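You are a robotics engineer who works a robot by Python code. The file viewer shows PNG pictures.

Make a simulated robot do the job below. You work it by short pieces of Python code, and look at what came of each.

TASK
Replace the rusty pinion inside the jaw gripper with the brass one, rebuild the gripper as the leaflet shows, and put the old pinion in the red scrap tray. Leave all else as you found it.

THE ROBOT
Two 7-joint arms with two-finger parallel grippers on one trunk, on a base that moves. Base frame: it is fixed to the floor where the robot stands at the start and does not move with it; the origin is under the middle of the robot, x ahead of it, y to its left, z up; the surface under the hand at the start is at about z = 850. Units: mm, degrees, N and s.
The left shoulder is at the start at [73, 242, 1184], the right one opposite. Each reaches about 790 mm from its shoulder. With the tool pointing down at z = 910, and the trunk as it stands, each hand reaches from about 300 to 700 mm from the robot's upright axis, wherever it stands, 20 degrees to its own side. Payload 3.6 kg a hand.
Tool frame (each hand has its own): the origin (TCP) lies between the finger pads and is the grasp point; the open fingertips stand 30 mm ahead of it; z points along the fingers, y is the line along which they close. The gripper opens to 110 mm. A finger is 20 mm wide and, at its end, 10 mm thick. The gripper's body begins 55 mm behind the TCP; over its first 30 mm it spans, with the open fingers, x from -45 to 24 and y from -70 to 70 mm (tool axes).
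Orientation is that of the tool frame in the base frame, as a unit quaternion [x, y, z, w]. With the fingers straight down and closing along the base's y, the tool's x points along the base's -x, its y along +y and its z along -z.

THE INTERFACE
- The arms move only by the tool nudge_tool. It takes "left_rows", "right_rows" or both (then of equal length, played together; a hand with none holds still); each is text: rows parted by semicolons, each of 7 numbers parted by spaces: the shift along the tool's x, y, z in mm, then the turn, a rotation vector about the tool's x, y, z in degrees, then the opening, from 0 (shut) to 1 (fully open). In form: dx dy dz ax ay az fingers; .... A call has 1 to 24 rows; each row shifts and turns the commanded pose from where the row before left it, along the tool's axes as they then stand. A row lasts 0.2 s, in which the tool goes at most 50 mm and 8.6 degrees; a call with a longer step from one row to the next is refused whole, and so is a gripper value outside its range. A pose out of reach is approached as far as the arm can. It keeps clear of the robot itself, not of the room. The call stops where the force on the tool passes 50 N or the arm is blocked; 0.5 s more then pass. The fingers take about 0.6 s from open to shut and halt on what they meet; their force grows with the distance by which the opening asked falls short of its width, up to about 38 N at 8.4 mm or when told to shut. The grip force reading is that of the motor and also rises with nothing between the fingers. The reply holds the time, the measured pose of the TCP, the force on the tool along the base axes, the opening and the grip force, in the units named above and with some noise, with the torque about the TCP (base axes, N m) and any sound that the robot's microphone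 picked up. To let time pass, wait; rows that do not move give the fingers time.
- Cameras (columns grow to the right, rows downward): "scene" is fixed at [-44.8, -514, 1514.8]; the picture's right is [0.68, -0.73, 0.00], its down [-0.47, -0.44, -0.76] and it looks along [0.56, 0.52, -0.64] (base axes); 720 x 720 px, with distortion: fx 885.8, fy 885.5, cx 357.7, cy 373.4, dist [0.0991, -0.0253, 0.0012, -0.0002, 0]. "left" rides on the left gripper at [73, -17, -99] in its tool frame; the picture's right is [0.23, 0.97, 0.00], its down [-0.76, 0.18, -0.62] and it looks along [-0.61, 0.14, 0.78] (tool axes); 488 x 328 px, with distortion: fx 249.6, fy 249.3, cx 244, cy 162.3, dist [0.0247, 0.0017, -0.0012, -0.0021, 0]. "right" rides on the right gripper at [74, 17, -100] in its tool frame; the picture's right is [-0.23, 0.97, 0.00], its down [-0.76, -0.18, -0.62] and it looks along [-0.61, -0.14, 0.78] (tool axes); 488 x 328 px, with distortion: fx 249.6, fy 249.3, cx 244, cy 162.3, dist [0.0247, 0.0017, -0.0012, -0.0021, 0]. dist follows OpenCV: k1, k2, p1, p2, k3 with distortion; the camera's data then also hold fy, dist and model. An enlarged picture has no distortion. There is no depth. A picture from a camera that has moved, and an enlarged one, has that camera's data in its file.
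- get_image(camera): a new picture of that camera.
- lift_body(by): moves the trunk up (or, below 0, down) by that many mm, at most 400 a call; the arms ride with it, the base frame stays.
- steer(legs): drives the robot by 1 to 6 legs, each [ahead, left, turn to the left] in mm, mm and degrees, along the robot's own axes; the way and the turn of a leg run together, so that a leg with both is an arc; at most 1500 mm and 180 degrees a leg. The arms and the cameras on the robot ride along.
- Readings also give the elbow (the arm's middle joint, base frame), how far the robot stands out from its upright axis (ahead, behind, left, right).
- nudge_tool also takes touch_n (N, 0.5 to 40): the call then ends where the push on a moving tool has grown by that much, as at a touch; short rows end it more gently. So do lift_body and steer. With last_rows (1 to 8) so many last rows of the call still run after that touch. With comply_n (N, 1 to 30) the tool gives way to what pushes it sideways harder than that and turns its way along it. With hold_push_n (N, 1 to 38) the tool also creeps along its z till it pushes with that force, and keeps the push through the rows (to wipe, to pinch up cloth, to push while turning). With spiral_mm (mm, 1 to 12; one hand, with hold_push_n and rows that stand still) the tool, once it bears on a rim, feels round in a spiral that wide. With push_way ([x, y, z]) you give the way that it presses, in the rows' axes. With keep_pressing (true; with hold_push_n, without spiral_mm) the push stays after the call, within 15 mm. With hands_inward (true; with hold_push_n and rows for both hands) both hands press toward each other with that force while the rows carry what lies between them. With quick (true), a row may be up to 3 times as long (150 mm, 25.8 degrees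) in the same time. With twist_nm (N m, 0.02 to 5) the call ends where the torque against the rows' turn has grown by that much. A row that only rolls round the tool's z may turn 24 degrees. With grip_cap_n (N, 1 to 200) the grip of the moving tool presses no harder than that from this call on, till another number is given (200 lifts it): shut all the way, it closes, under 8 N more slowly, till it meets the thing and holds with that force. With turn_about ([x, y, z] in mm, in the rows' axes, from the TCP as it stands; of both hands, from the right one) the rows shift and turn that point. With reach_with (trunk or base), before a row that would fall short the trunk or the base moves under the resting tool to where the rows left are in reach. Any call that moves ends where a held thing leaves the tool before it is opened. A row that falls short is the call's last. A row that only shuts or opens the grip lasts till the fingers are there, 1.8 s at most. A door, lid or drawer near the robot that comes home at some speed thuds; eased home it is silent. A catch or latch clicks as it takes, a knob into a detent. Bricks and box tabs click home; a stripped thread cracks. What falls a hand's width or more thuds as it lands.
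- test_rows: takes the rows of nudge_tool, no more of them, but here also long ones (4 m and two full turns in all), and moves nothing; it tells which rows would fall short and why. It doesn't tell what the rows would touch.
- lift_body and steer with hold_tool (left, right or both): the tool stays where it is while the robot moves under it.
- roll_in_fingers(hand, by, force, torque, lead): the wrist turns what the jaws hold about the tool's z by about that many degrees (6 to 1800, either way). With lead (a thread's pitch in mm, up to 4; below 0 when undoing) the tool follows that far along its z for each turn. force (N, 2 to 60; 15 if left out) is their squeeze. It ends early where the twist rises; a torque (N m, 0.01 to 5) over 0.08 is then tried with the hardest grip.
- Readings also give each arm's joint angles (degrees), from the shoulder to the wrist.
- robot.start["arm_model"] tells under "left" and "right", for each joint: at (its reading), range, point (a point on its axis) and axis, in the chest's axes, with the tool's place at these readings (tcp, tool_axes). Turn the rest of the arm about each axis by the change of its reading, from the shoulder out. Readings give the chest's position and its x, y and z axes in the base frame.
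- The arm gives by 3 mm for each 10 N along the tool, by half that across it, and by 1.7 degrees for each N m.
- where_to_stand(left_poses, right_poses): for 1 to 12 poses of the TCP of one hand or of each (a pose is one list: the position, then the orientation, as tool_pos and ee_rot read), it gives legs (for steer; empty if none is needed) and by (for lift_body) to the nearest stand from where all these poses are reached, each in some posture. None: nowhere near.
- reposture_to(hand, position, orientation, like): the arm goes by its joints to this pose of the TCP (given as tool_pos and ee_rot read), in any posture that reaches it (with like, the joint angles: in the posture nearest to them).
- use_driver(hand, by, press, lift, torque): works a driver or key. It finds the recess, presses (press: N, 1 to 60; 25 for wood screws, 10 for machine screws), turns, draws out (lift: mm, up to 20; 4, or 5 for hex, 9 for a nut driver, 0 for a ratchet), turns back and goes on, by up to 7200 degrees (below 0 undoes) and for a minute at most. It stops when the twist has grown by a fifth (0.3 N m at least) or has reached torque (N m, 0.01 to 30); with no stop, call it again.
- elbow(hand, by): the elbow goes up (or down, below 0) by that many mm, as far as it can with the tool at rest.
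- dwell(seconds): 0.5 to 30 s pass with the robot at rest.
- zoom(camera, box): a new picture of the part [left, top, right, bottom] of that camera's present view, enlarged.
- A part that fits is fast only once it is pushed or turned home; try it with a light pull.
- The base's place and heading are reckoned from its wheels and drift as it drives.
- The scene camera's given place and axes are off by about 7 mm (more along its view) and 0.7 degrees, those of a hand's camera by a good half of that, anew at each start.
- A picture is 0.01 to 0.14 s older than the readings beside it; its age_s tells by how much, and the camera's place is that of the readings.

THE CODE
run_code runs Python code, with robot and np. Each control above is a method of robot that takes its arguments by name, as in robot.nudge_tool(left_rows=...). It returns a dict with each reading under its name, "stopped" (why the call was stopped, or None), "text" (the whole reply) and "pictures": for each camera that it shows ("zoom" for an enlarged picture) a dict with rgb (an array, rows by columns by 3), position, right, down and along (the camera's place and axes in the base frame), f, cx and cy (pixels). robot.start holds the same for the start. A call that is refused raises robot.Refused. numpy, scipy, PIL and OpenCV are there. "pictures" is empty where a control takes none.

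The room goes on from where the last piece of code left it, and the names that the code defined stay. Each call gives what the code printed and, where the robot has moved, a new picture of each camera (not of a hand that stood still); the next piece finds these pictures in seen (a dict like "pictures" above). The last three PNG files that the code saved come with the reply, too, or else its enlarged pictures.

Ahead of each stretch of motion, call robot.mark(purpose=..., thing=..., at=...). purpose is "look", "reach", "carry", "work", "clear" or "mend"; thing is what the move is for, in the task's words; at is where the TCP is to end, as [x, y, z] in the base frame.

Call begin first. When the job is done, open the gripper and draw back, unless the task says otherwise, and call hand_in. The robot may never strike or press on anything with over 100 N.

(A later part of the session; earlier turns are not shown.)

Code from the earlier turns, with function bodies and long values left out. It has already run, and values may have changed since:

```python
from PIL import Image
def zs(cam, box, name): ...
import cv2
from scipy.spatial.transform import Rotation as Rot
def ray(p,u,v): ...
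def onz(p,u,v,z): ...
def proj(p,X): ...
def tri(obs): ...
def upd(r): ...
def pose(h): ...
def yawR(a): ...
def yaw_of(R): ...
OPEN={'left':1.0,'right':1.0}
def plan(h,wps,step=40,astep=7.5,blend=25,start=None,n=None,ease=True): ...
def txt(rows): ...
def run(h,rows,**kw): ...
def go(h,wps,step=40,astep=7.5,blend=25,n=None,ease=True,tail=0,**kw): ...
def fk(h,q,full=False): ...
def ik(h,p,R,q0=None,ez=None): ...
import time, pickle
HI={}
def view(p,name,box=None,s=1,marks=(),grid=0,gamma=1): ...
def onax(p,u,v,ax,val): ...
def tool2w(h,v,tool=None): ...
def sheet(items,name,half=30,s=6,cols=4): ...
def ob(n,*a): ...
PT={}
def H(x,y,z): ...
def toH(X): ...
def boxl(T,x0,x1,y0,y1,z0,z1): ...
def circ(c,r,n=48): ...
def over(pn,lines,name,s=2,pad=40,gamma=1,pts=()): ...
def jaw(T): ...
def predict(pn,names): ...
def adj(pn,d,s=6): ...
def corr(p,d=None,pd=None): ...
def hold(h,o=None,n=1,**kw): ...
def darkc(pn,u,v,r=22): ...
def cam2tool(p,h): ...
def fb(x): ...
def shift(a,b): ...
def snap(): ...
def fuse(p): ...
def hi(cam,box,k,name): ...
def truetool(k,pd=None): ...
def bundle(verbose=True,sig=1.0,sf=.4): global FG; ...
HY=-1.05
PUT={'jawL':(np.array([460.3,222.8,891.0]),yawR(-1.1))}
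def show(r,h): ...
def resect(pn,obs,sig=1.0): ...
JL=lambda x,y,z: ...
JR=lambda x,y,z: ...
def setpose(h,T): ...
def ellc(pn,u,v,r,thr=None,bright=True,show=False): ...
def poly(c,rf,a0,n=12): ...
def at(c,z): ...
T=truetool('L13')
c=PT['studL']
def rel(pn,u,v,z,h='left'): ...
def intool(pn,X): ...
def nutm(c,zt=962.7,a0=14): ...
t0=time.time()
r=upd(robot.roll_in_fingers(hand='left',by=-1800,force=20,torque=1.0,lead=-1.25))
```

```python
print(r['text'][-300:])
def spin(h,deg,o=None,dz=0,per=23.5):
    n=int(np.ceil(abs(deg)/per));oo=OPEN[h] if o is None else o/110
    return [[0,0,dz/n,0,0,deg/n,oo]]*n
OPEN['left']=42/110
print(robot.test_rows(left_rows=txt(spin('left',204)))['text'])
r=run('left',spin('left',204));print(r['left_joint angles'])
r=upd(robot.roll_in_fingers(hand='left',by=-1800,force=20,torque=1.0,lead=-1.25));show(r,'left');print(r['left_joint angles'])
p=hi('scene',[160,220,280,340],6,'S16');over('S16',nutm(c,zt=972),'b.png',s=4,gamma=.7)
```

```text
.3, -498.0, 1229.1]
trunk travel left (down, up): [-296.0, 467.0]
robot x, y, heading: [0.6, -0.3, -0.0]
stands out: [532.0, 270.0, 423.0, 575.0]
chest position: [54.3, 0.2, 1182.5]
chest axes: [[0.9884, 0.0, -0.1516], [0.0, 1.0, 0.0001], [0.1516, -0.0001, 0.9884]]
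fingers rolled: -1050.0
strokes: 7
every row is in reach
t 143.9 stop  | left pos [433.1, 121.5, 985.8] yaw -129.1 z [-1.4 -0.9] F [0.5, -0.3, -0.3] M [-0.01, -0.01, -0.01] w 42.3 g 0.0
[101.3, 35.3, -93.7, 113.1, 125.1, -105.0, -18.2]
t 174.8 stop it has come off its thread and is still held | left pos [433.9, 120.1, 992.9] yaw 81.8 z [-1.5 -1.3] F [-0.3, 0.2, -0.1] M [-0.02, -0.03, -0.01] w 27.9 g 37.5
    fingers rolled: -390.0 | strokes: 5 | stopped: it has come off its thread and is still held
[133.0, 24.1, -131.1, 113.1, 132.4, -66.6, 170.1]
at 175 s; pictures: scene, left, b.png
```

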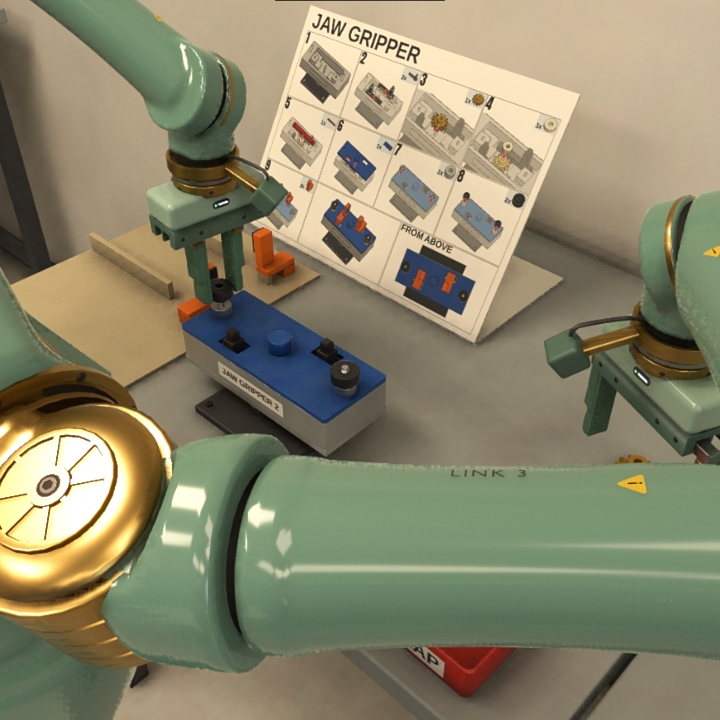

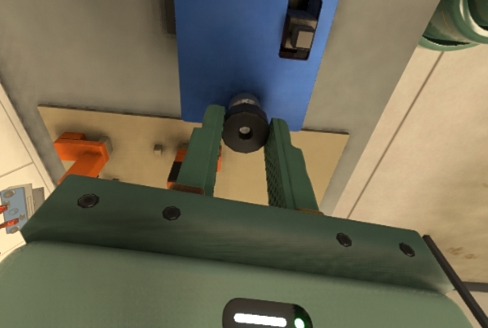

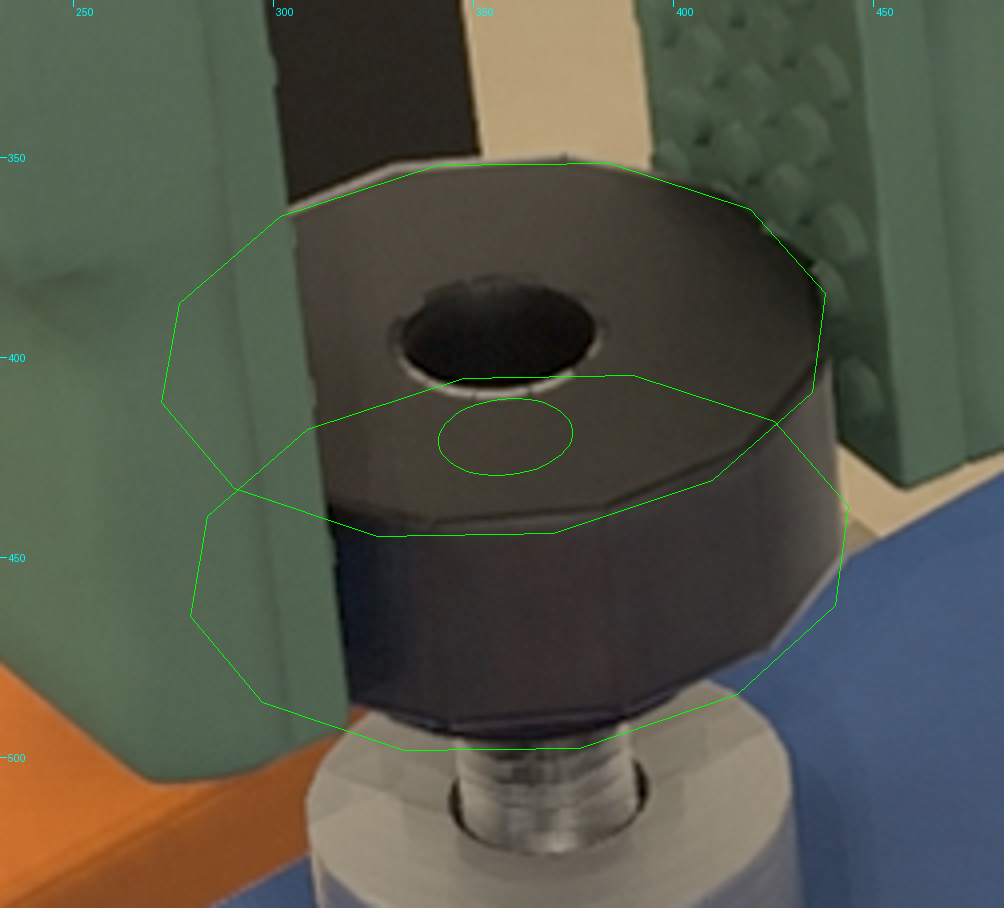

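```python
OPEN['left']=0
p=hi('left',[160,60,340,190],4,'L17')
p0,R_=pose('left')
SLOT=dict(nutL=[402,220],nutR=[402,280],slvL=[364,220],slvR=[364,280],wash=[385,338])
g=np.r_[SLOT['nutL'],903]
robot.mark(purpose='carry',thing='left nut of the gripper',at=[g[0],g[1],892])
rows=plan('left',[(p0+[0,0,18],None,None)],step=6,ease=False)
rows+=plan('left',[(p0+[-2,10,30],yawR(72),None),([408,205,1005],yawR(30),None),([g[0],g[1],950],yawR(HY),None),(g,None,None)],step=32,blend=25,start=(p0+[0,0,18],R_))
print(len(rows));r=run('left',rows);print(r['left_joint angles'])
p=hi('left',[160,60,340,190],4,'L18')
Image.fromarray(np.hstack([HI['L17']['rgb'],HI['L18']['rgb']])).save('a.png')
```

```text
17
t 178.7 stop  | left pos [401.4, 222.0, 902.2] yaw -0.7 z [0.  0.2] F [-0.5, 0.3, -0.9] M [-0.02, 0.04, 0.02] w 27.9 g 38.1
[113.0, 48.7, -125.0, 122.9, 106.3, -76.6, 93.3]
at 179 s; pictures: scene, left, a.png
```

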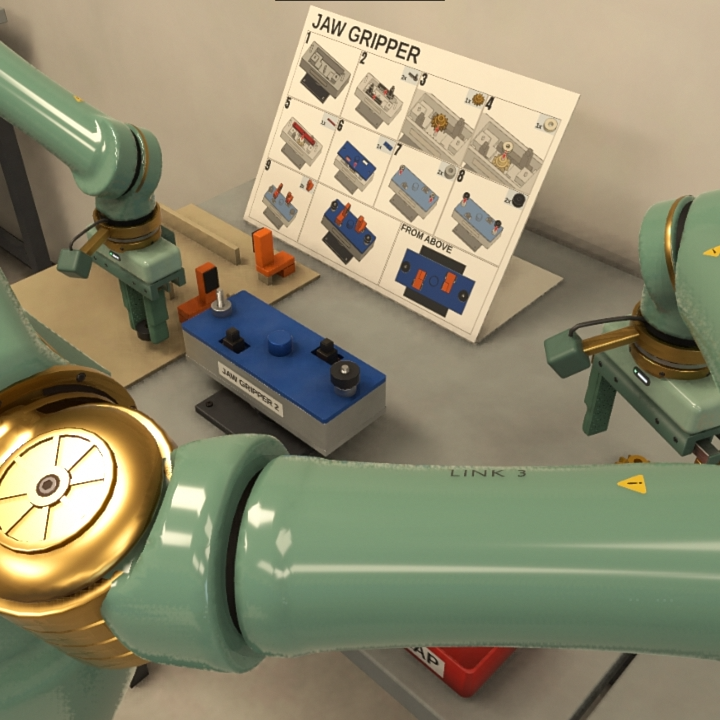

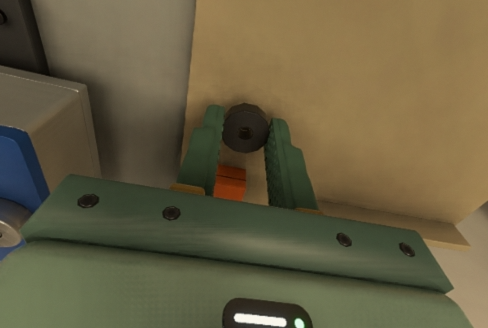

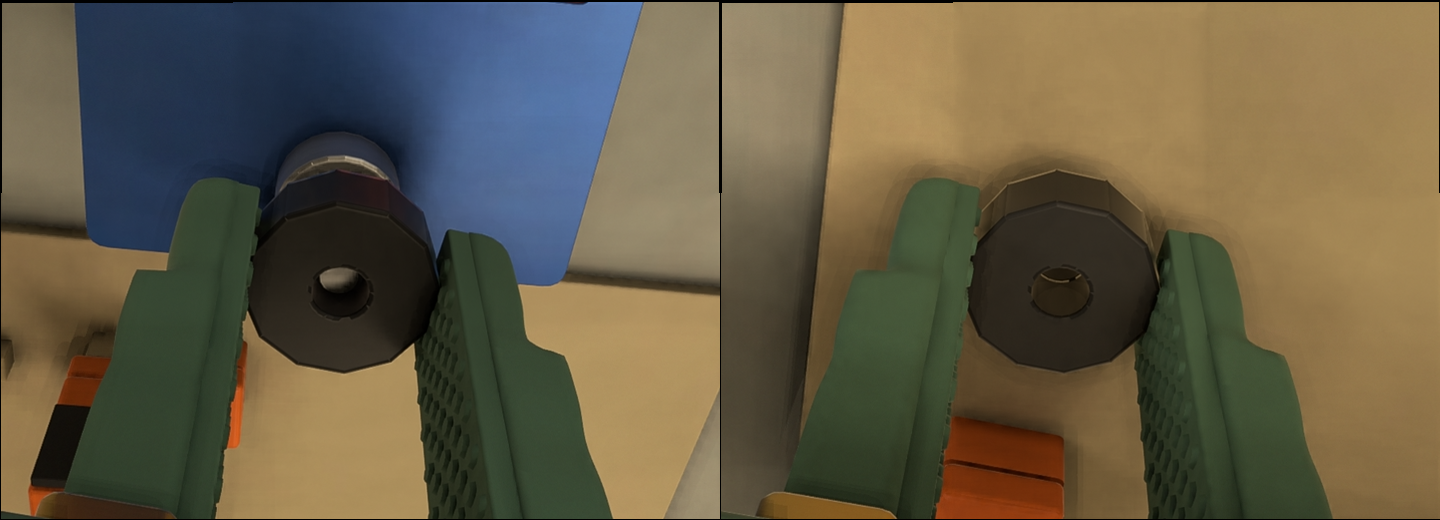

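```python
def setdown(h,dz=16,f=3,step=2.5):
    p0,_=pose(h);return go(h,[(p0-[0,0,dz],None,None)],step=step,ease=False,touch_n=f)
r=setdown('left',16)
if r['stopped']:
    robot.mark(purpose='clear',thing='left nut of the gripper',at=list(pose('left')[0]+[0,0,40]))
    hold('left',40);PUT['nutL']=pose('left');p0,_=pose('left');c=PT['studR']
    robot.mark(purpose='reach',thing='right nut of the gripper',at=[c[0],c[1],982])
    r=go('left',[(p0+[0,0,60],yawR(-6),None),([405,195,1015],yawR(-22),None),([c[0],c[1]+10,1025],yawR(-98),None),([c[0],c[1],1003],yawR(-106),None)],step=38,blend=30,tail=2)
    print(r['left_joint angles'])
    p=hi('left',[130,40,340,190],4,'L19');over('L19',nutm(c),'a.png',s=4,gamma=.7)
```

```text
t 180.6 stop stopped in row 7 (left hand): the force on the tool changed by as much as w | left pos [401.3, 219.3, 892.5] yaw -0.7 z [-0.2  0.2] F [-1.0, -0.2, 1.1] M [-0.04, 0.02, -0.01] w 27.9 g 37.4
t 181.2 stop  | left pos [400.9, 219.5, 892.4] yaw -0.7 z [-0.2  0.2] F [-0.3, 0.3, -0.1] M [0.0, 0.02, 0.02] w 39.9 g 0.1
t 184.9 stop  | left pos [427.1, -64.7, 1003.5] yaw -106.3 z [0.  0.3] F [0.4, 0.3, -0.3] M [0.0, -0.01, -0.01] w 39.9 g 0.1
[106.8, 1.6, -96.7, 89.9, 129.3, -100.8, 12.3]
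at 185 s; pictures: scene, left, a.png
```

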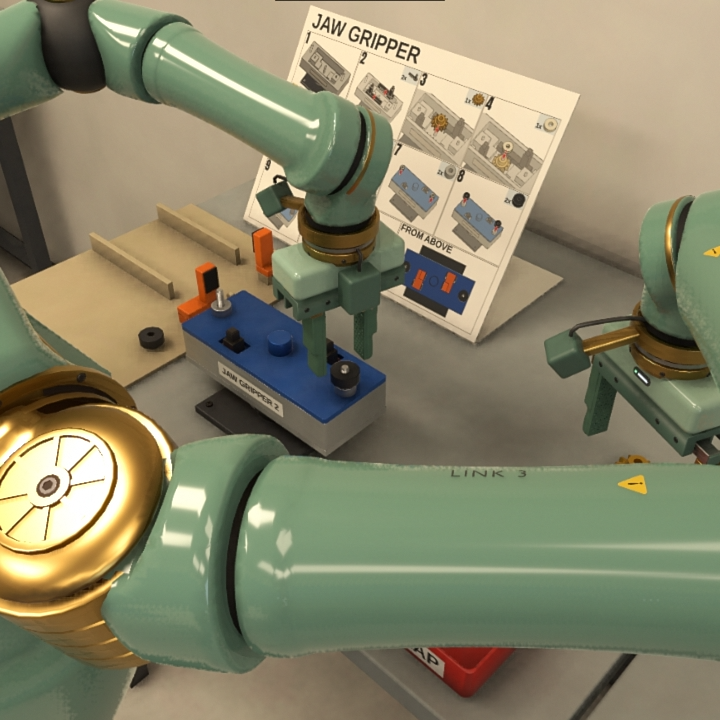

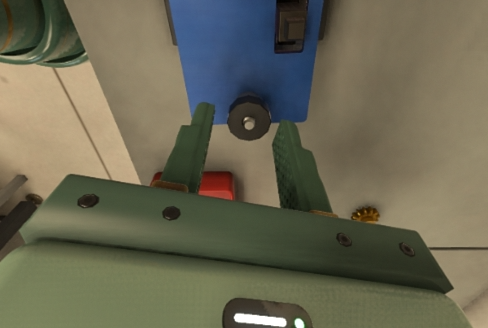

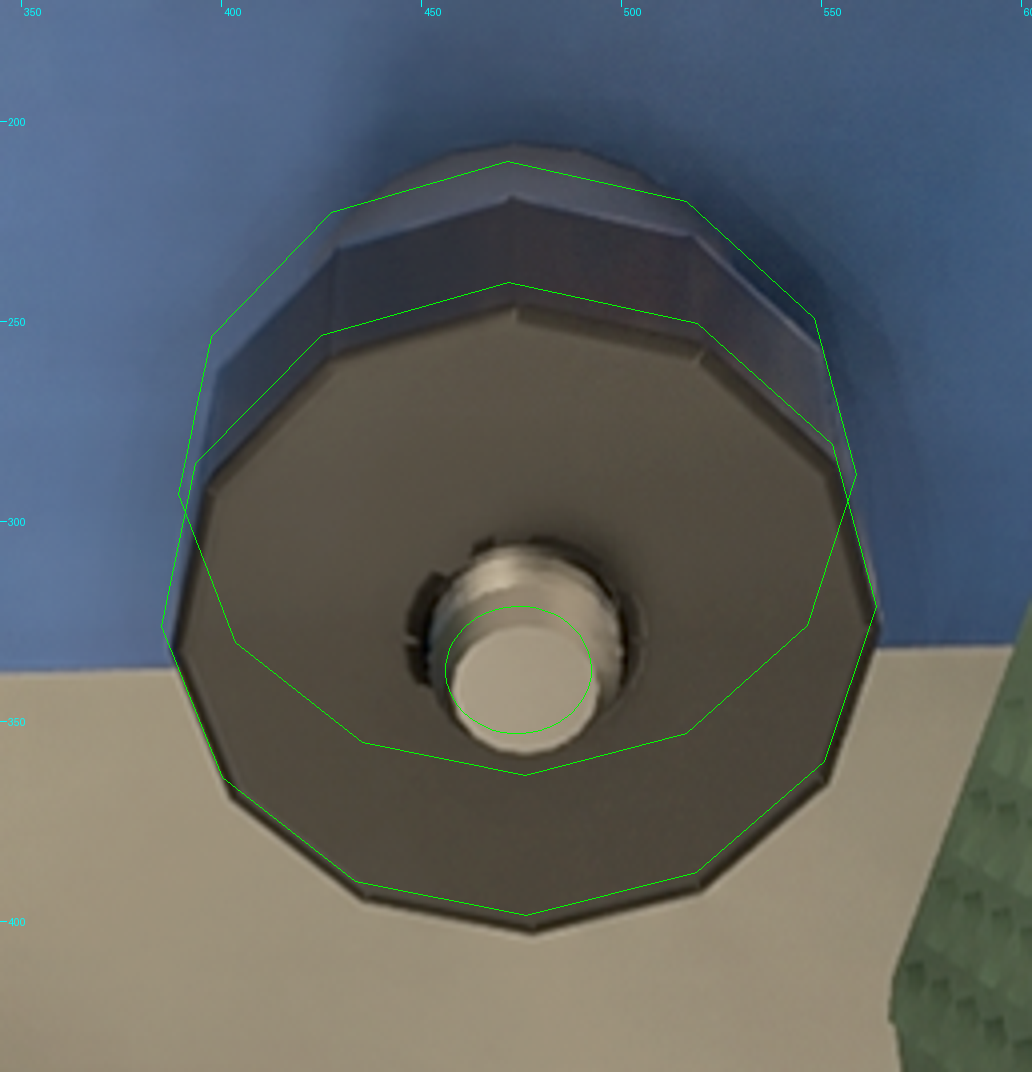

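```python
c=PT['studR'];q=proj(corr('L19'),c)+[1.7,5];T=resect('L19',[('studR',q)]);setpose('left',T)
r=go('left',[(at(c,995),yawR(-106),None),(at(c,982),None,37)],step=8,touch_n=8,tail=1)
p=hi('left',[160,60,340,190],4,'L20');over('L20',nutm(c),'a.png',s=4,gamma=.7);print(truetool('L20')[0],c)
```

```text
resect [-0.21, -0.6, -0.08, 0.04, -0.01, -0.0] res [-0.2 -0.5] tool [ 426.9  -63.6 1002.3] yaw -106.29
t 186.2 stop  | left pos [430.3, -67.3, 981.7] yaw -106.1 z [ 0.5 -0.6] F [0.2, 0.1, 0.3] M [-0.02, 0.02, 0.0] w 36.4 g 0.0
[430.9 -67.6 981.6] [429.3 -66.7 967.2]
at 186 s; pictures: scene, left, a.png
```

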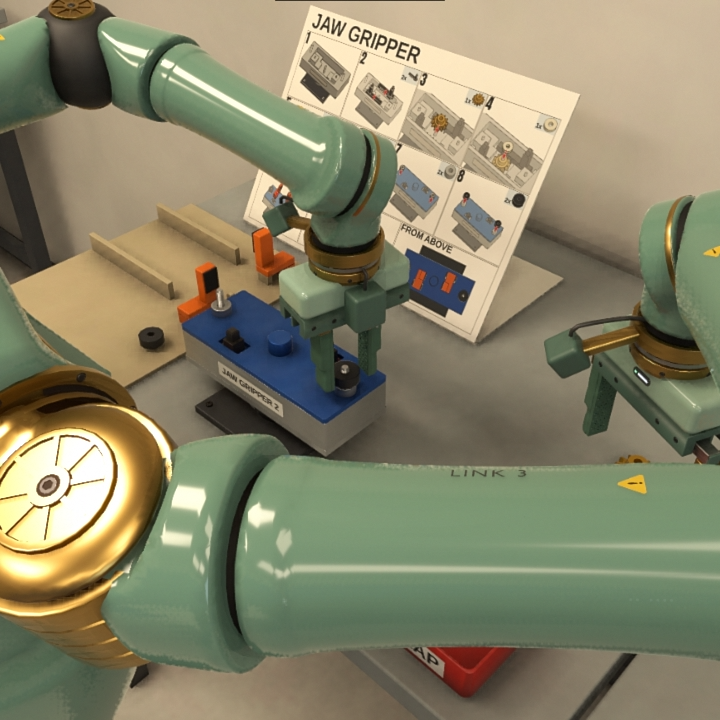

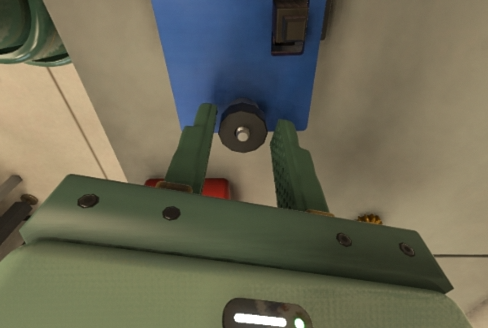

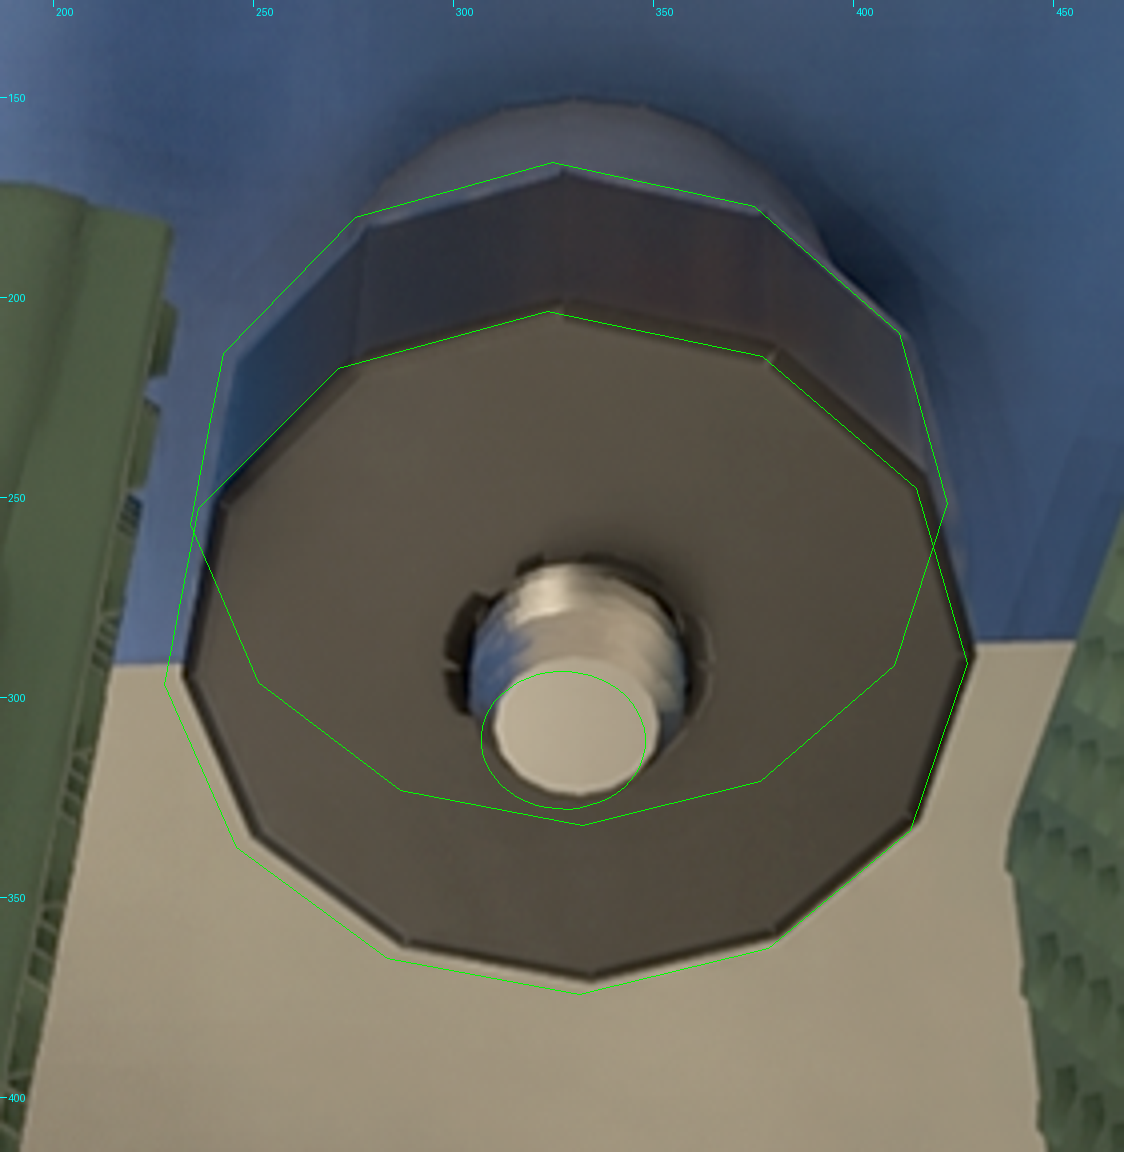

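```python
q=proj(corr('L20'),c)+[3.3,-3.7];T=resect('L20',[('studR',q)]);setpose('left',T)
robot.mark(purpose='work',thing='right nut of the gripper',at=list(at(c,992)))
Rm=Rot.concatenate([T[1],yawR(-106)]).mean()
r=go('left',[(at(c,981.5),Rm,None)],n=1,tail=1)
r=upd(robot.roll_in_fingers(hand='left',by=-1800,force=20,torque=1.0,lead=-1.25));show(r,'left');print(r['left_joint angles'])
p=hi('scene',[290,300,410,420],6,'S21');over('S21',nutm(c,zt=967),'b.png',s=4,gamma=.7)
```

```text
resect [-0.38, 0.43, 0.04, -0.03, -0.02, -0.0] res [-0.3  0.3] tool [430.5 -68.  981.9] yaw -106.11
t 186.8 stop  | left pos [428.7, -66.3, 981.9] yaw -106.1 z [ 0.5 -0.6] F [-0.8, -1.1, 0.5] M [0.0, 0.0, -0.01] w 36.4 g 0.0
t 257.1 stop  | left pos [430.3, -67.7, 988.4] yaw 74.9 z [-0.5 -0.4] F [-0.7, -0.9, 0.2] M [-0.02, 0.0, -0.02] w 43.8 g 0.0
    fingers rolled: -1080.0 | strokes: 7
[128.5, -8.2, -124.5, 88.6, 145.5, -67.3, 169.5]
at 257 s; pictures: scene, left, b.png
```

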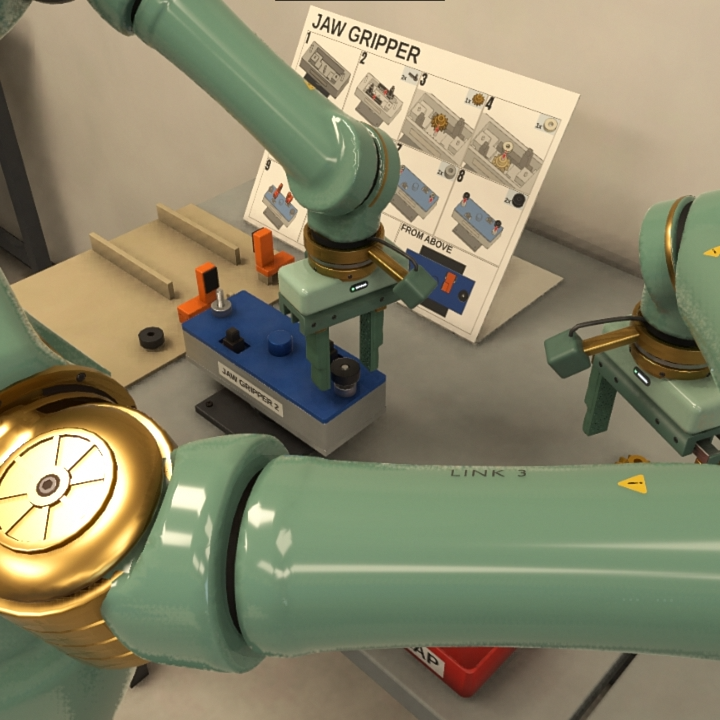

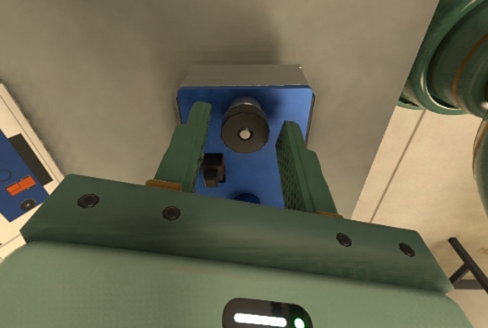

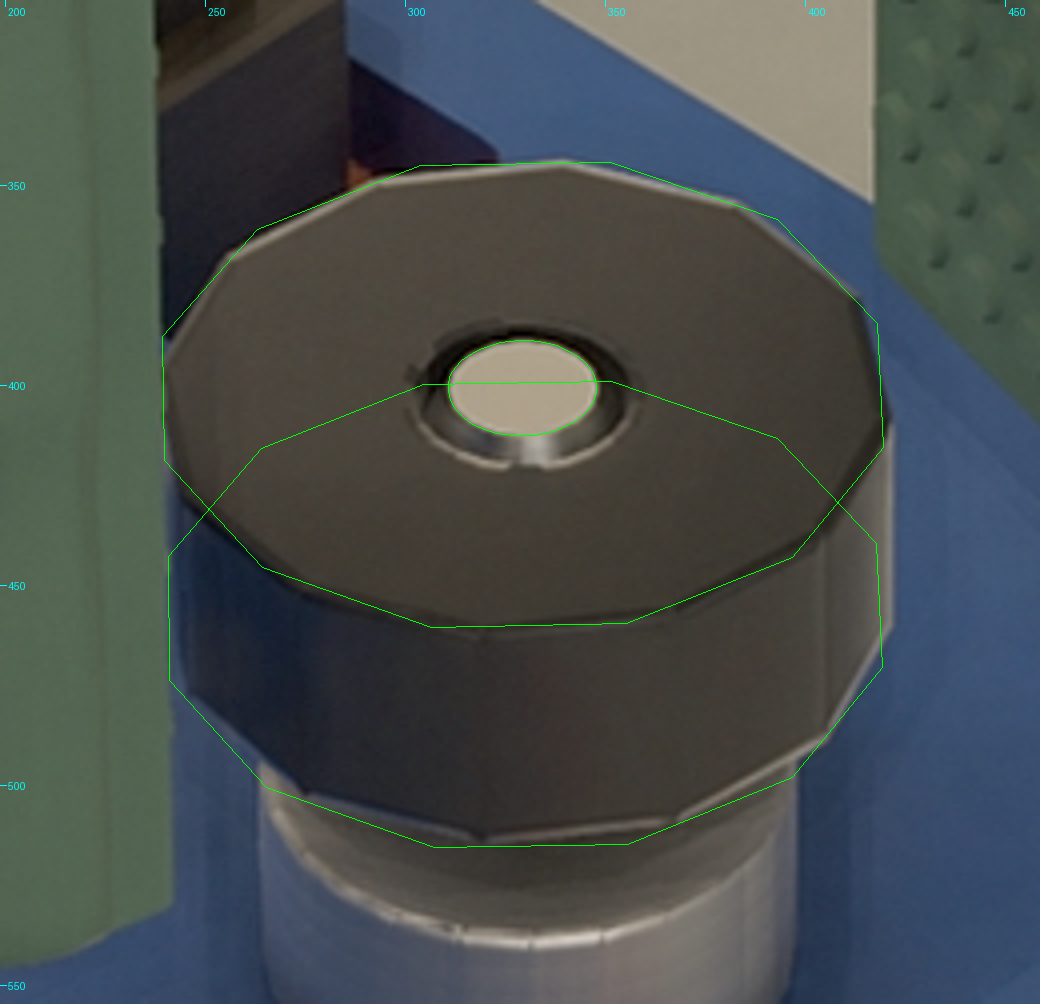

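```python
OPEN['left']=43.5/110
r=run('left',spin('left',172,dz=1.5))
r=upd(robot.roll_in_fingers(hand='left',by=-1800,force=20,torque=1.0,lead=-1.25));show(r,'left');print(r['left_joint angles'])
p=hi('scene',[290,300,410,420],6,'S21');over('S21',nutm(c,zt=972),'b.png',s=3,gamma=.7)
```

```text
t 259.3 stop  | left pos [430.2, -67.1, 985.0] yaw -97.2 z [-0.3 -0.8] F [0.3, 0.2, -0.1] M [0.01, 0.01, -0.02] w 43.8 g 0.1
t 291.6 stop it has come off its thread and is still held | left pos [428.8, -67.1, 992.3] yaw 73.0 z [-0.3 -0.2] F [-0.1, 0.6, 1.0] M [0.0, 0.01, -0.01] w 27.1 g 18.9
    fingers rolled: -530.0 | strokes: 4 | stopped: it has come off its thread and is still held
[128.4, -7.4, -123.1, 88.9, 145.1, -68.8, 168.7]
at 292 s; pictures: scene, left, b.png
```

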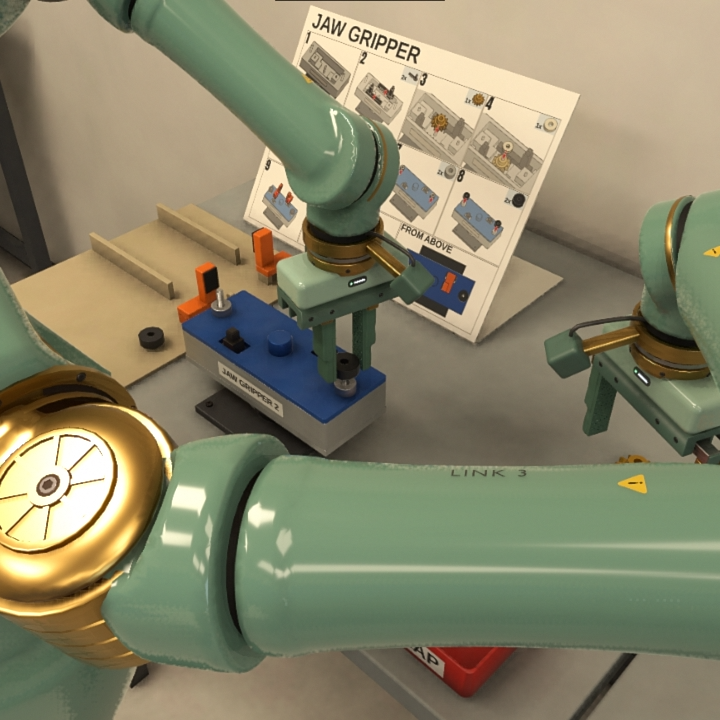

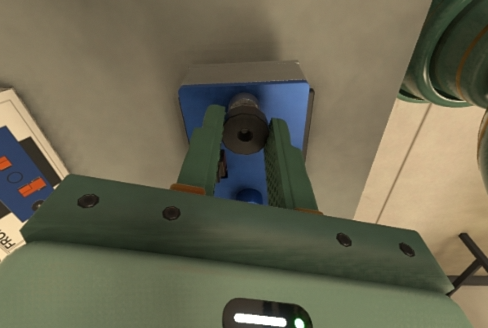

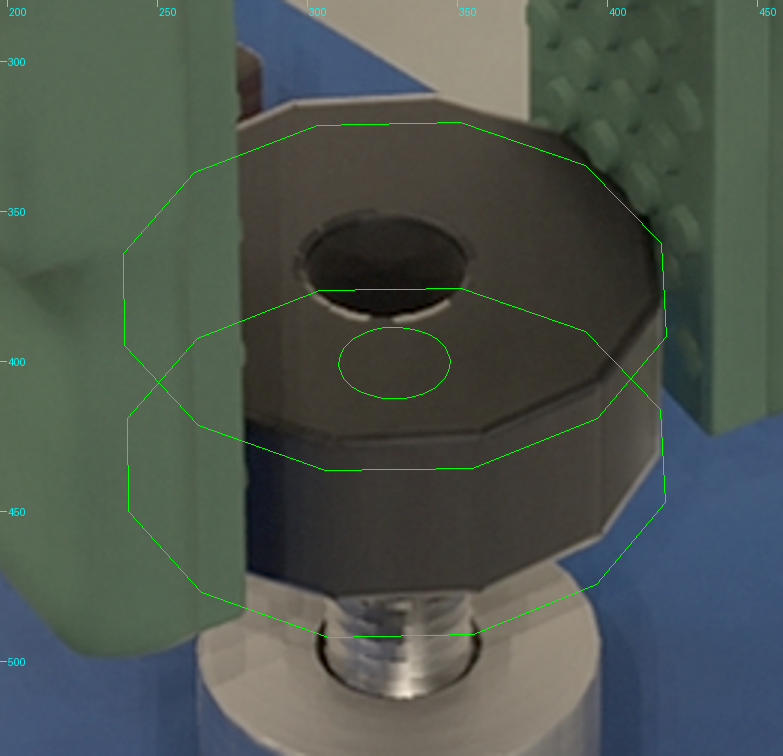

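```python
OPEN['left']=0
p0,R_=pose('left')
g=np.r_[SLOT['nutR'],901]
robot.mark(purpose='carry',thing='right nut of the gripper',at=[g[0],g[1],891])
rows=plan('left',[(p0+[0,0,18],None,None)],step=6,ease=False)
rows+=plan('left',[(p0+[-2,12,30],yawR(66),None),([408,180,1020],yawR(15),None),([g[0],g[1]-5,965],yawR(HY),None),(g,None,None)],step=38,blend=30,start=(p0+[0,0,18],R_))
print(len(rows));r=run('left',rows);print(r['left_joint angles'])
r=setdown('left',16)
```

```text
17
t 295.4 stop  | left pos [402.8, 280.1, 903.0] yaw -1.0 z [0.2 0.4] F [0.2, 0.2, 0.4] M [-0.01, -0.01, 0.02] w 27.2 g 36.4
[112.7, 59.6, -124.7, 122.4, 106.1, -79.6, 83.6]
t 297.2 stop stopped in row 7 (left hand): the force on the tool changed by as much as w | left pos [401.6, 280.0, 890.5] yaw -1.0 z [0.2 0.2] F [-1.0, 0.0, 1.8] M [-0.04, -0.01, -0.03] w 27.2 g 36.2
at 297 s; pictures: scene, left
```

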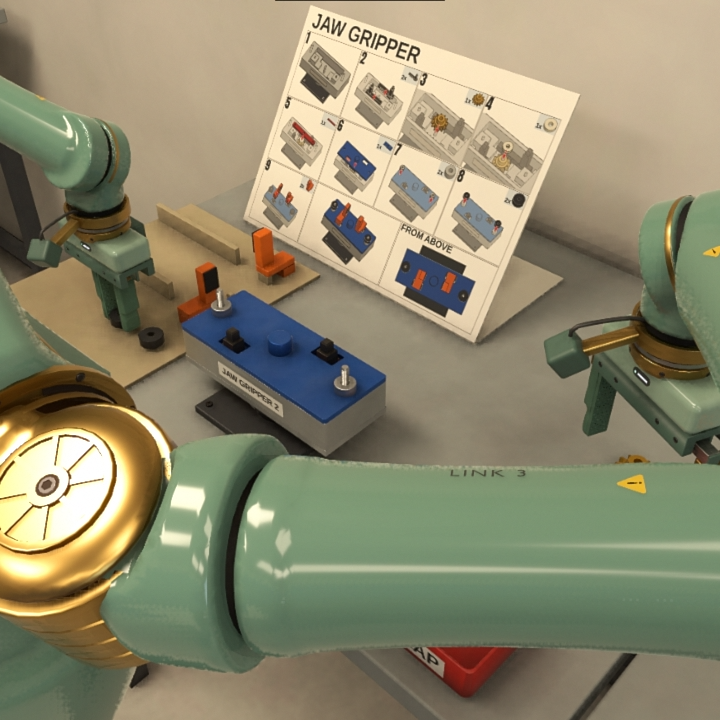

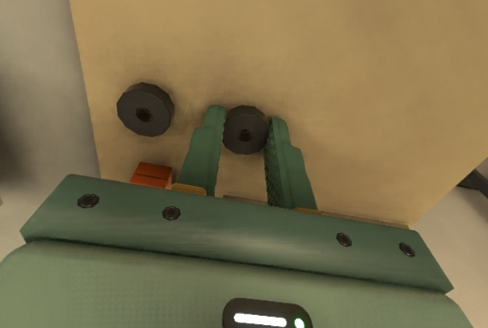

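```python
robot.mark(purpose='clear',thing='right nut of the gripper',at=list(pose('left')[0]+[0,0,40]))
hold('left',40);PUT['nutR']=pose('left');p0,_=pose('left');c=PT['studL']
robot.mark(purpose='reach',thing='left sleeve of the gripper',at=[c[0],c[1],969])
r=go('left',[(p0+[0,0,60],None,None),([410,205,1010],None,36),([c[0],c[1],1018],yawR(HY),None),([c[0],c[1],988],None,None)],step=38,blend=25,tail=2)
def slvm(c,z0=937,r=11,h=10): return [circ(at(c,z0+h),r),circ(at(c,z0),r),circ(at(c,z0+h),4.5)]
p=hi('left',[160,40,340,190],4,'L22');over('L22',slvm(c)+[circ(c,3)],'a.png',s=4,gamma=.7)
```

```text
t 298.0 stop  | left pos [401.1, 280.0, 890.4] yaw -1.0 z [0.  0.2] F [-0.9, -0.1, -1.2] M [-0.02, 0.0, 0.01] w 39.6 g 0.1
t 300.5 stop  | left pos [435.2, 121.0, 989.3] yaw -0.8 z [-0.6  0.2] F [0.3, -0.4, -0.4] M [0.03, 0.02, 0.01] w 35.3 g 0.0
at 301 s; pictures: scene, left, a.png
```

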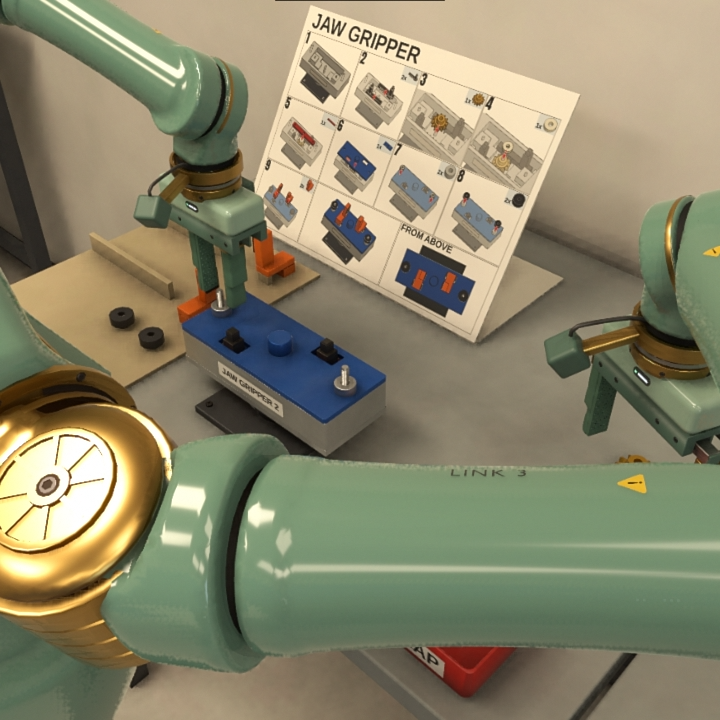

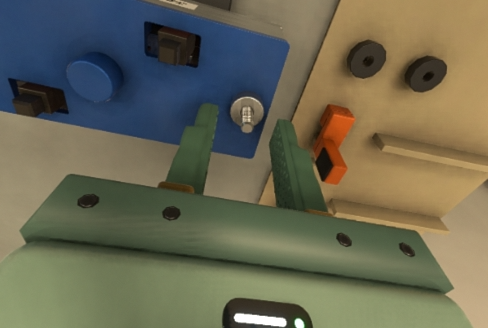

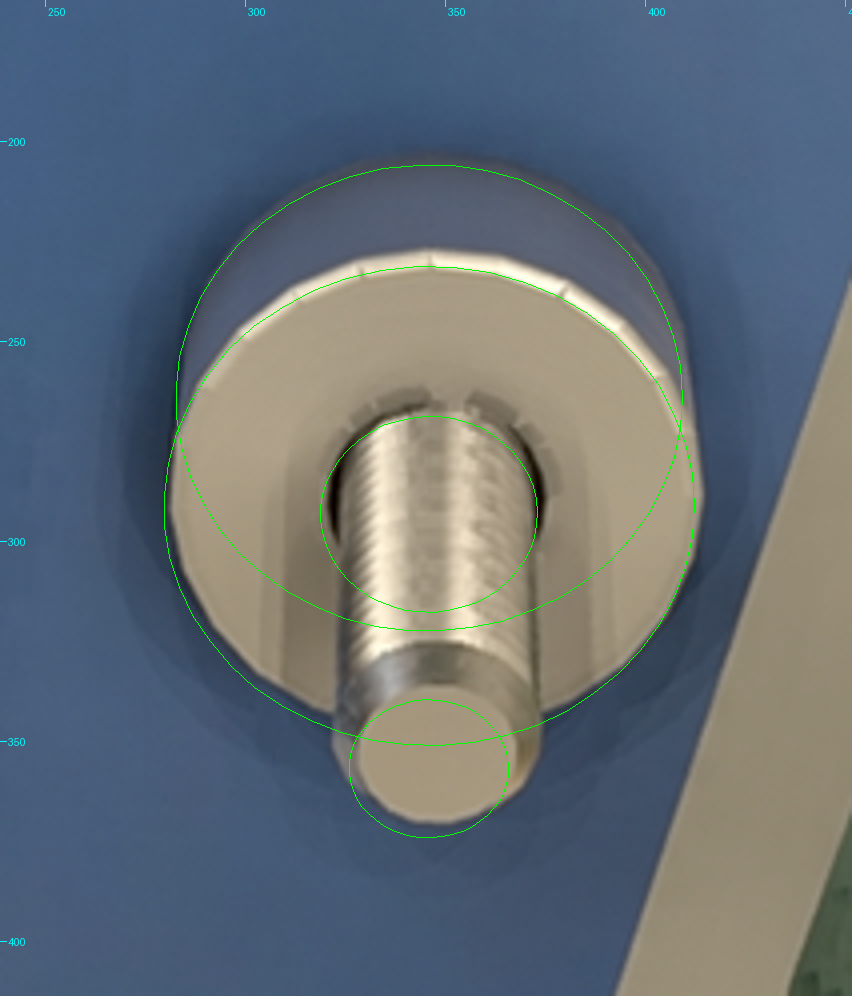

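```python
from scipy.ndimage import map_coordinates
def match(pn,lines,rng=12,cam=None,sg=1.0):
    """2-D pixel shift that best lays the projected model edges on picture edges"""
    C=cam or corr(pn);a=cv2.GaussianBlur(np.sqrt(HI[pn]['rgb'].astype(np.float32)),(0,0),sg)
    gx=cv2.Sobel(a,cv2.CV_32F,1,0);gy=cv2.Sobel(a,cv2.CV_32F,0,1);P=[];N=[]
    for l in lines:
        q=np.array([proj(C,X) for X in l])
        for u,v in zip(q[:-1],q[1:]):
            L=np.linalg.norm(v-u)
            if L<1e-6: continue
            k=max(1,int(L/2));t=(np.arange(k)+.5)/k;P+=list(u+t[:,None]*(v-u));N+=[np.array([-(v-u)[1],(v-u)[0]])/L]*k
    P=np.array(P);N=np.array(N)
    def sc(d):
        q=(P+d).T[::-1];g=np.sqrt(sum((map_coordinates(gx[...,k],q,order=1)*N[:,0]+map_coordinates(gy[...,k],q,order=1)*N[:,1])**2 for k in range(3)))
        return np.sqrt(g).mean()
    best=max((np.array([x,y],float) for x in range(-rng,rng+1) for y in range(-rng,rng+1)),key=sc)
    return max((best+[x,y] for x in np.arange(-1,1.1,.25) for y in np.arange(-1,1.1,.25)),key=sc)
def fix(pn,c,lines,rng=12):
    """correct the picture's pose so that the model (at c) lies on its edges"""
    d=match(pn,lines,rng);print('shift',d);return resect(pn,[(np.array(c),proj(corr(pn),c)+d)],sig=.5)
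T=fix('L22',c,[circ(c,3)]+slvm(c)[:1]);setpose('left',T)
r=go('left',[(at(c,979),yawR(HY),None),(at(c,969.5),None,31)],step=7,touch_n=8,tail=1)
p=hi('left',[160,60,340,190],4,'L23');T=fix('L23',c,[circ(c,3)]+slvm(c)[:1]);over('L23',slvm(c)+[circ(c,3)],'a.png',s=3,gamma=.7);print(intool('L23',at(c,947)))
```

```text
shift [ 1.5 -3.5]
resect [-0.19, 0.43, 0.06, -0.03, -0.01, -0.0] res [-0.   0.1] tool [435.9 120.6 988.6] yaw -0.85
t 302.2 stop  | left pos [430.3, 120.2, 970.0] yaw -1.4 z [ 0.2 -0.4] F [-0.5, 0.0, 0.1] M [0.01, 0.01, 0.0] w 30.6 g 0.1
shift [-5.  -0.2]
resect [0.59, 0.03, 0.0, -0.0, 0.03, 0.0] res [0.1 0. ] tool [431.1 120.5 969.6] yaw -1.42
[-1.5  0.7 22.6]
at 302 s; pictures: scene, left, a.png
```

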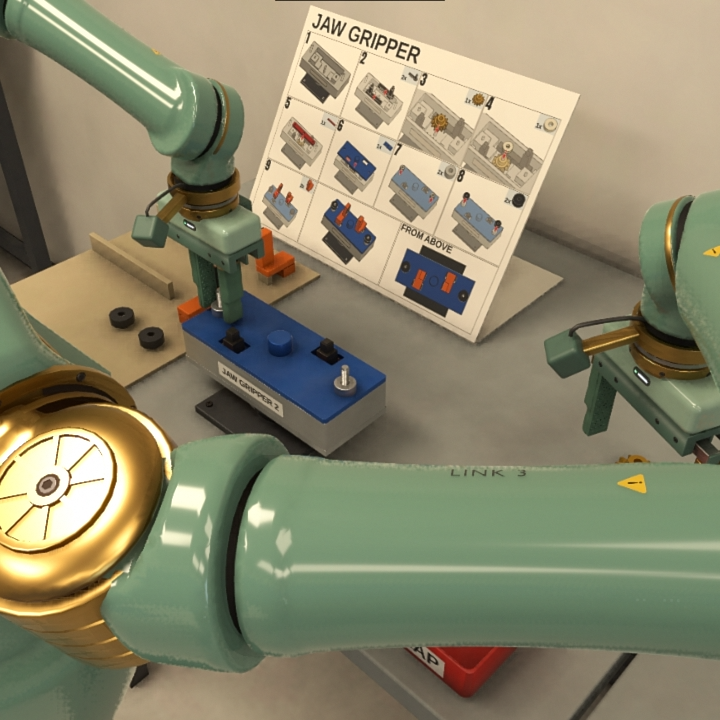

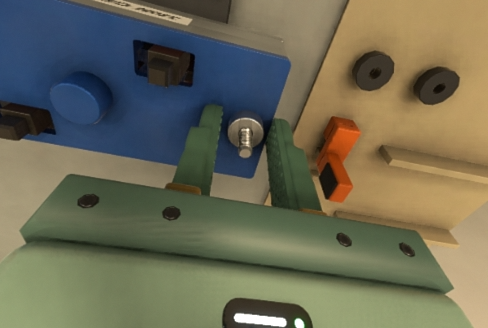

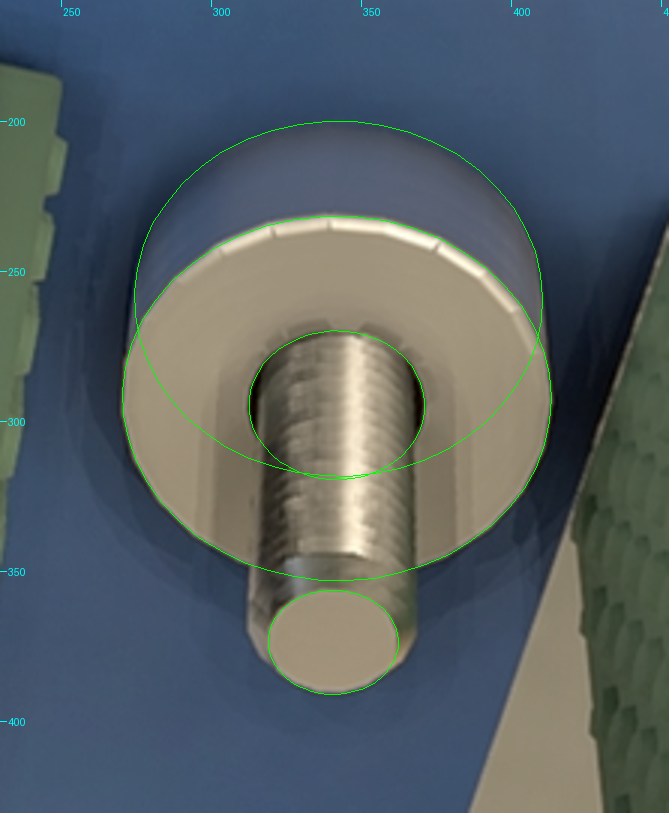

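```python
def toward(h,T,goal,gain=.75,R=None,zgain=1.0):
    """set the planning start so that a move to goal applies only part of the sideways correction"""
    p=T[0].copy();g=np.array(goal,float);p[:2]=g[:2]+gain*(p[:2]-g[:2])
    setpose(h,(p,T[1] if R is None else Rot.concatenate([T[1],R]).mean()))
toward('left',T,c,R=yawR(HY))
r=run('left',plan('left',[(at(c,969.5),yawR(HY),27)],n=1)+[[0]*6+[0]]*2)
p0,R_=pose('left');g=np.r_[SLOT['slvL'],899]
robot.mark(purpose='carry',thing='left sleeve of the gripper',at=[g[0],g[1],888.5])
r=go('left',[(p0+[0,0,36],None,None)],step=5,touch_n=10)
p=hi('left',[160,60,340,190],4,'L24');view(p,'a.png',s=1.5)
if not r['stopped'] and r['left_gripper_width']>19:
    p0,R_=pose('left')
    r=go('left',[(p0+[-4,8,10],None,None),([372,205,1000],None,None),([g[0],g[1],950],yawR(HY),None),(g,None,None)],step=36,blend=25)
    r=setdown('left',17)
```

```text
t 302.9 stop  | left pos [432.3, 121.2, 969.1] yaw -0.8 z [ 0.2 -0.4] F [-1.0, -0.7, 0.5] M [0.02, 0.01, -0.01] w 20.9 g 37.9
t 305.0 stop  | left pos [430.9, 122.3, 1005.8] yaw -0.8 z [ 0.2 -0.4] F [-0.2, -0.7, 0.2] M [0.03, 0.0, 0.01] w 20.9 g 37.8
t 306.8 stop  | left pos [366.9, 219.8, 897.8] yaw -1.3 z [0.  0.2] F [-0.6, 0.2, -0.3] M [0.01, 0.01, -0.03] w 20.9 g 38.0
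t 308.5 stop stopped in row 6 (left hand): the force on the tool changed by as much as w | left pos [366.2, 221.2, 888.1] yaw -1.4 z [0.  0.2] F [0.1, 0.5, 1.4] M [-0.02, 0.03, 0.0] w 20.9 g 37.5
at 309 s; pictures: scene, left, a.png
```

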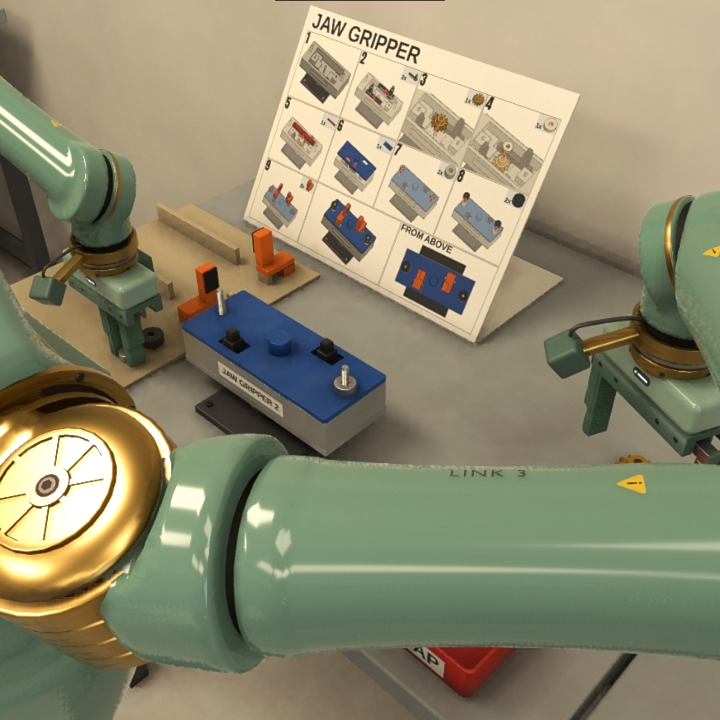

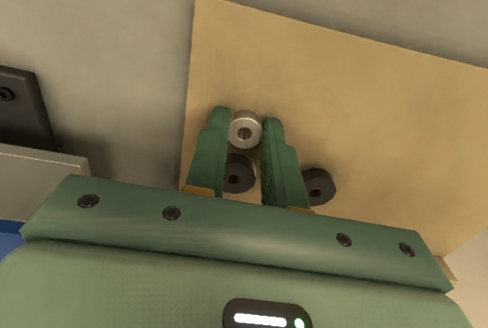

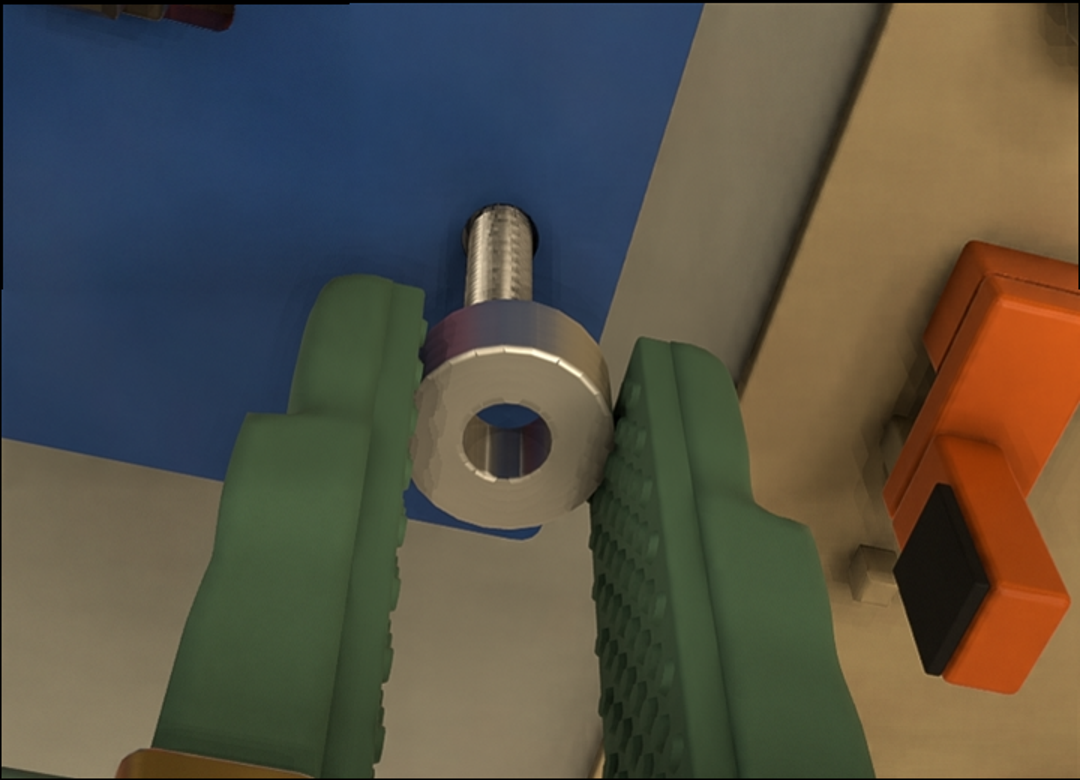

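```python
robot.mark(purpose='clear',thing='left sleeve of the gripper',at=list(pose('left')[0]+[0,0,40]))
hold('left',35);PUT['slvL']=pose('left');p0,_=pose('left');c=PT['studR']
robot.mark(purpose='reach',thing='right sleeve of the gripper',at=[c[0],c[1],969])
r=go('left',[(p0+[0,0,60],None,None),([372,195,1012],None,None),([c[0],c[1],1020],yawR(HY),None),([c[0],c[1],988],None,None)],step=40,blend=25,tail=2)
p=hi('left',[160,40,340,190],4,'L25');T=fix('L25',c,[circ(c,3)]+slvm(c)[:1]);over('L25',slvm(c)+[circ(c,3)],'a.png',s=3,gamma=.7)
```

```text
t 309.1 stop  | left pos [367.3, 220.5, 887.7] yaw -1.4 z [-0.2  0.2] F [0.5, 1.1, -0.3] M [-0.02, 0.01, 0.01] w 35.0 g 0.1
t 312.2 stop  | left pos [427.3, -66.1, 988.7] yaw -1.1 z [0.  0.4] F [0.5, 0.5, -0.3] M [-0.01, 0.01, -0.04] w 35.0 g 0.1
shift [-1.  3.]
resect [0.12, -0.38, -0.04, 0.02, 0.01, 0.0] res [ 0.  -0.1] tool [427.2 -66.2 987.6] yaw -1.19
at 312 s; pictures: scene, left, a.png
```

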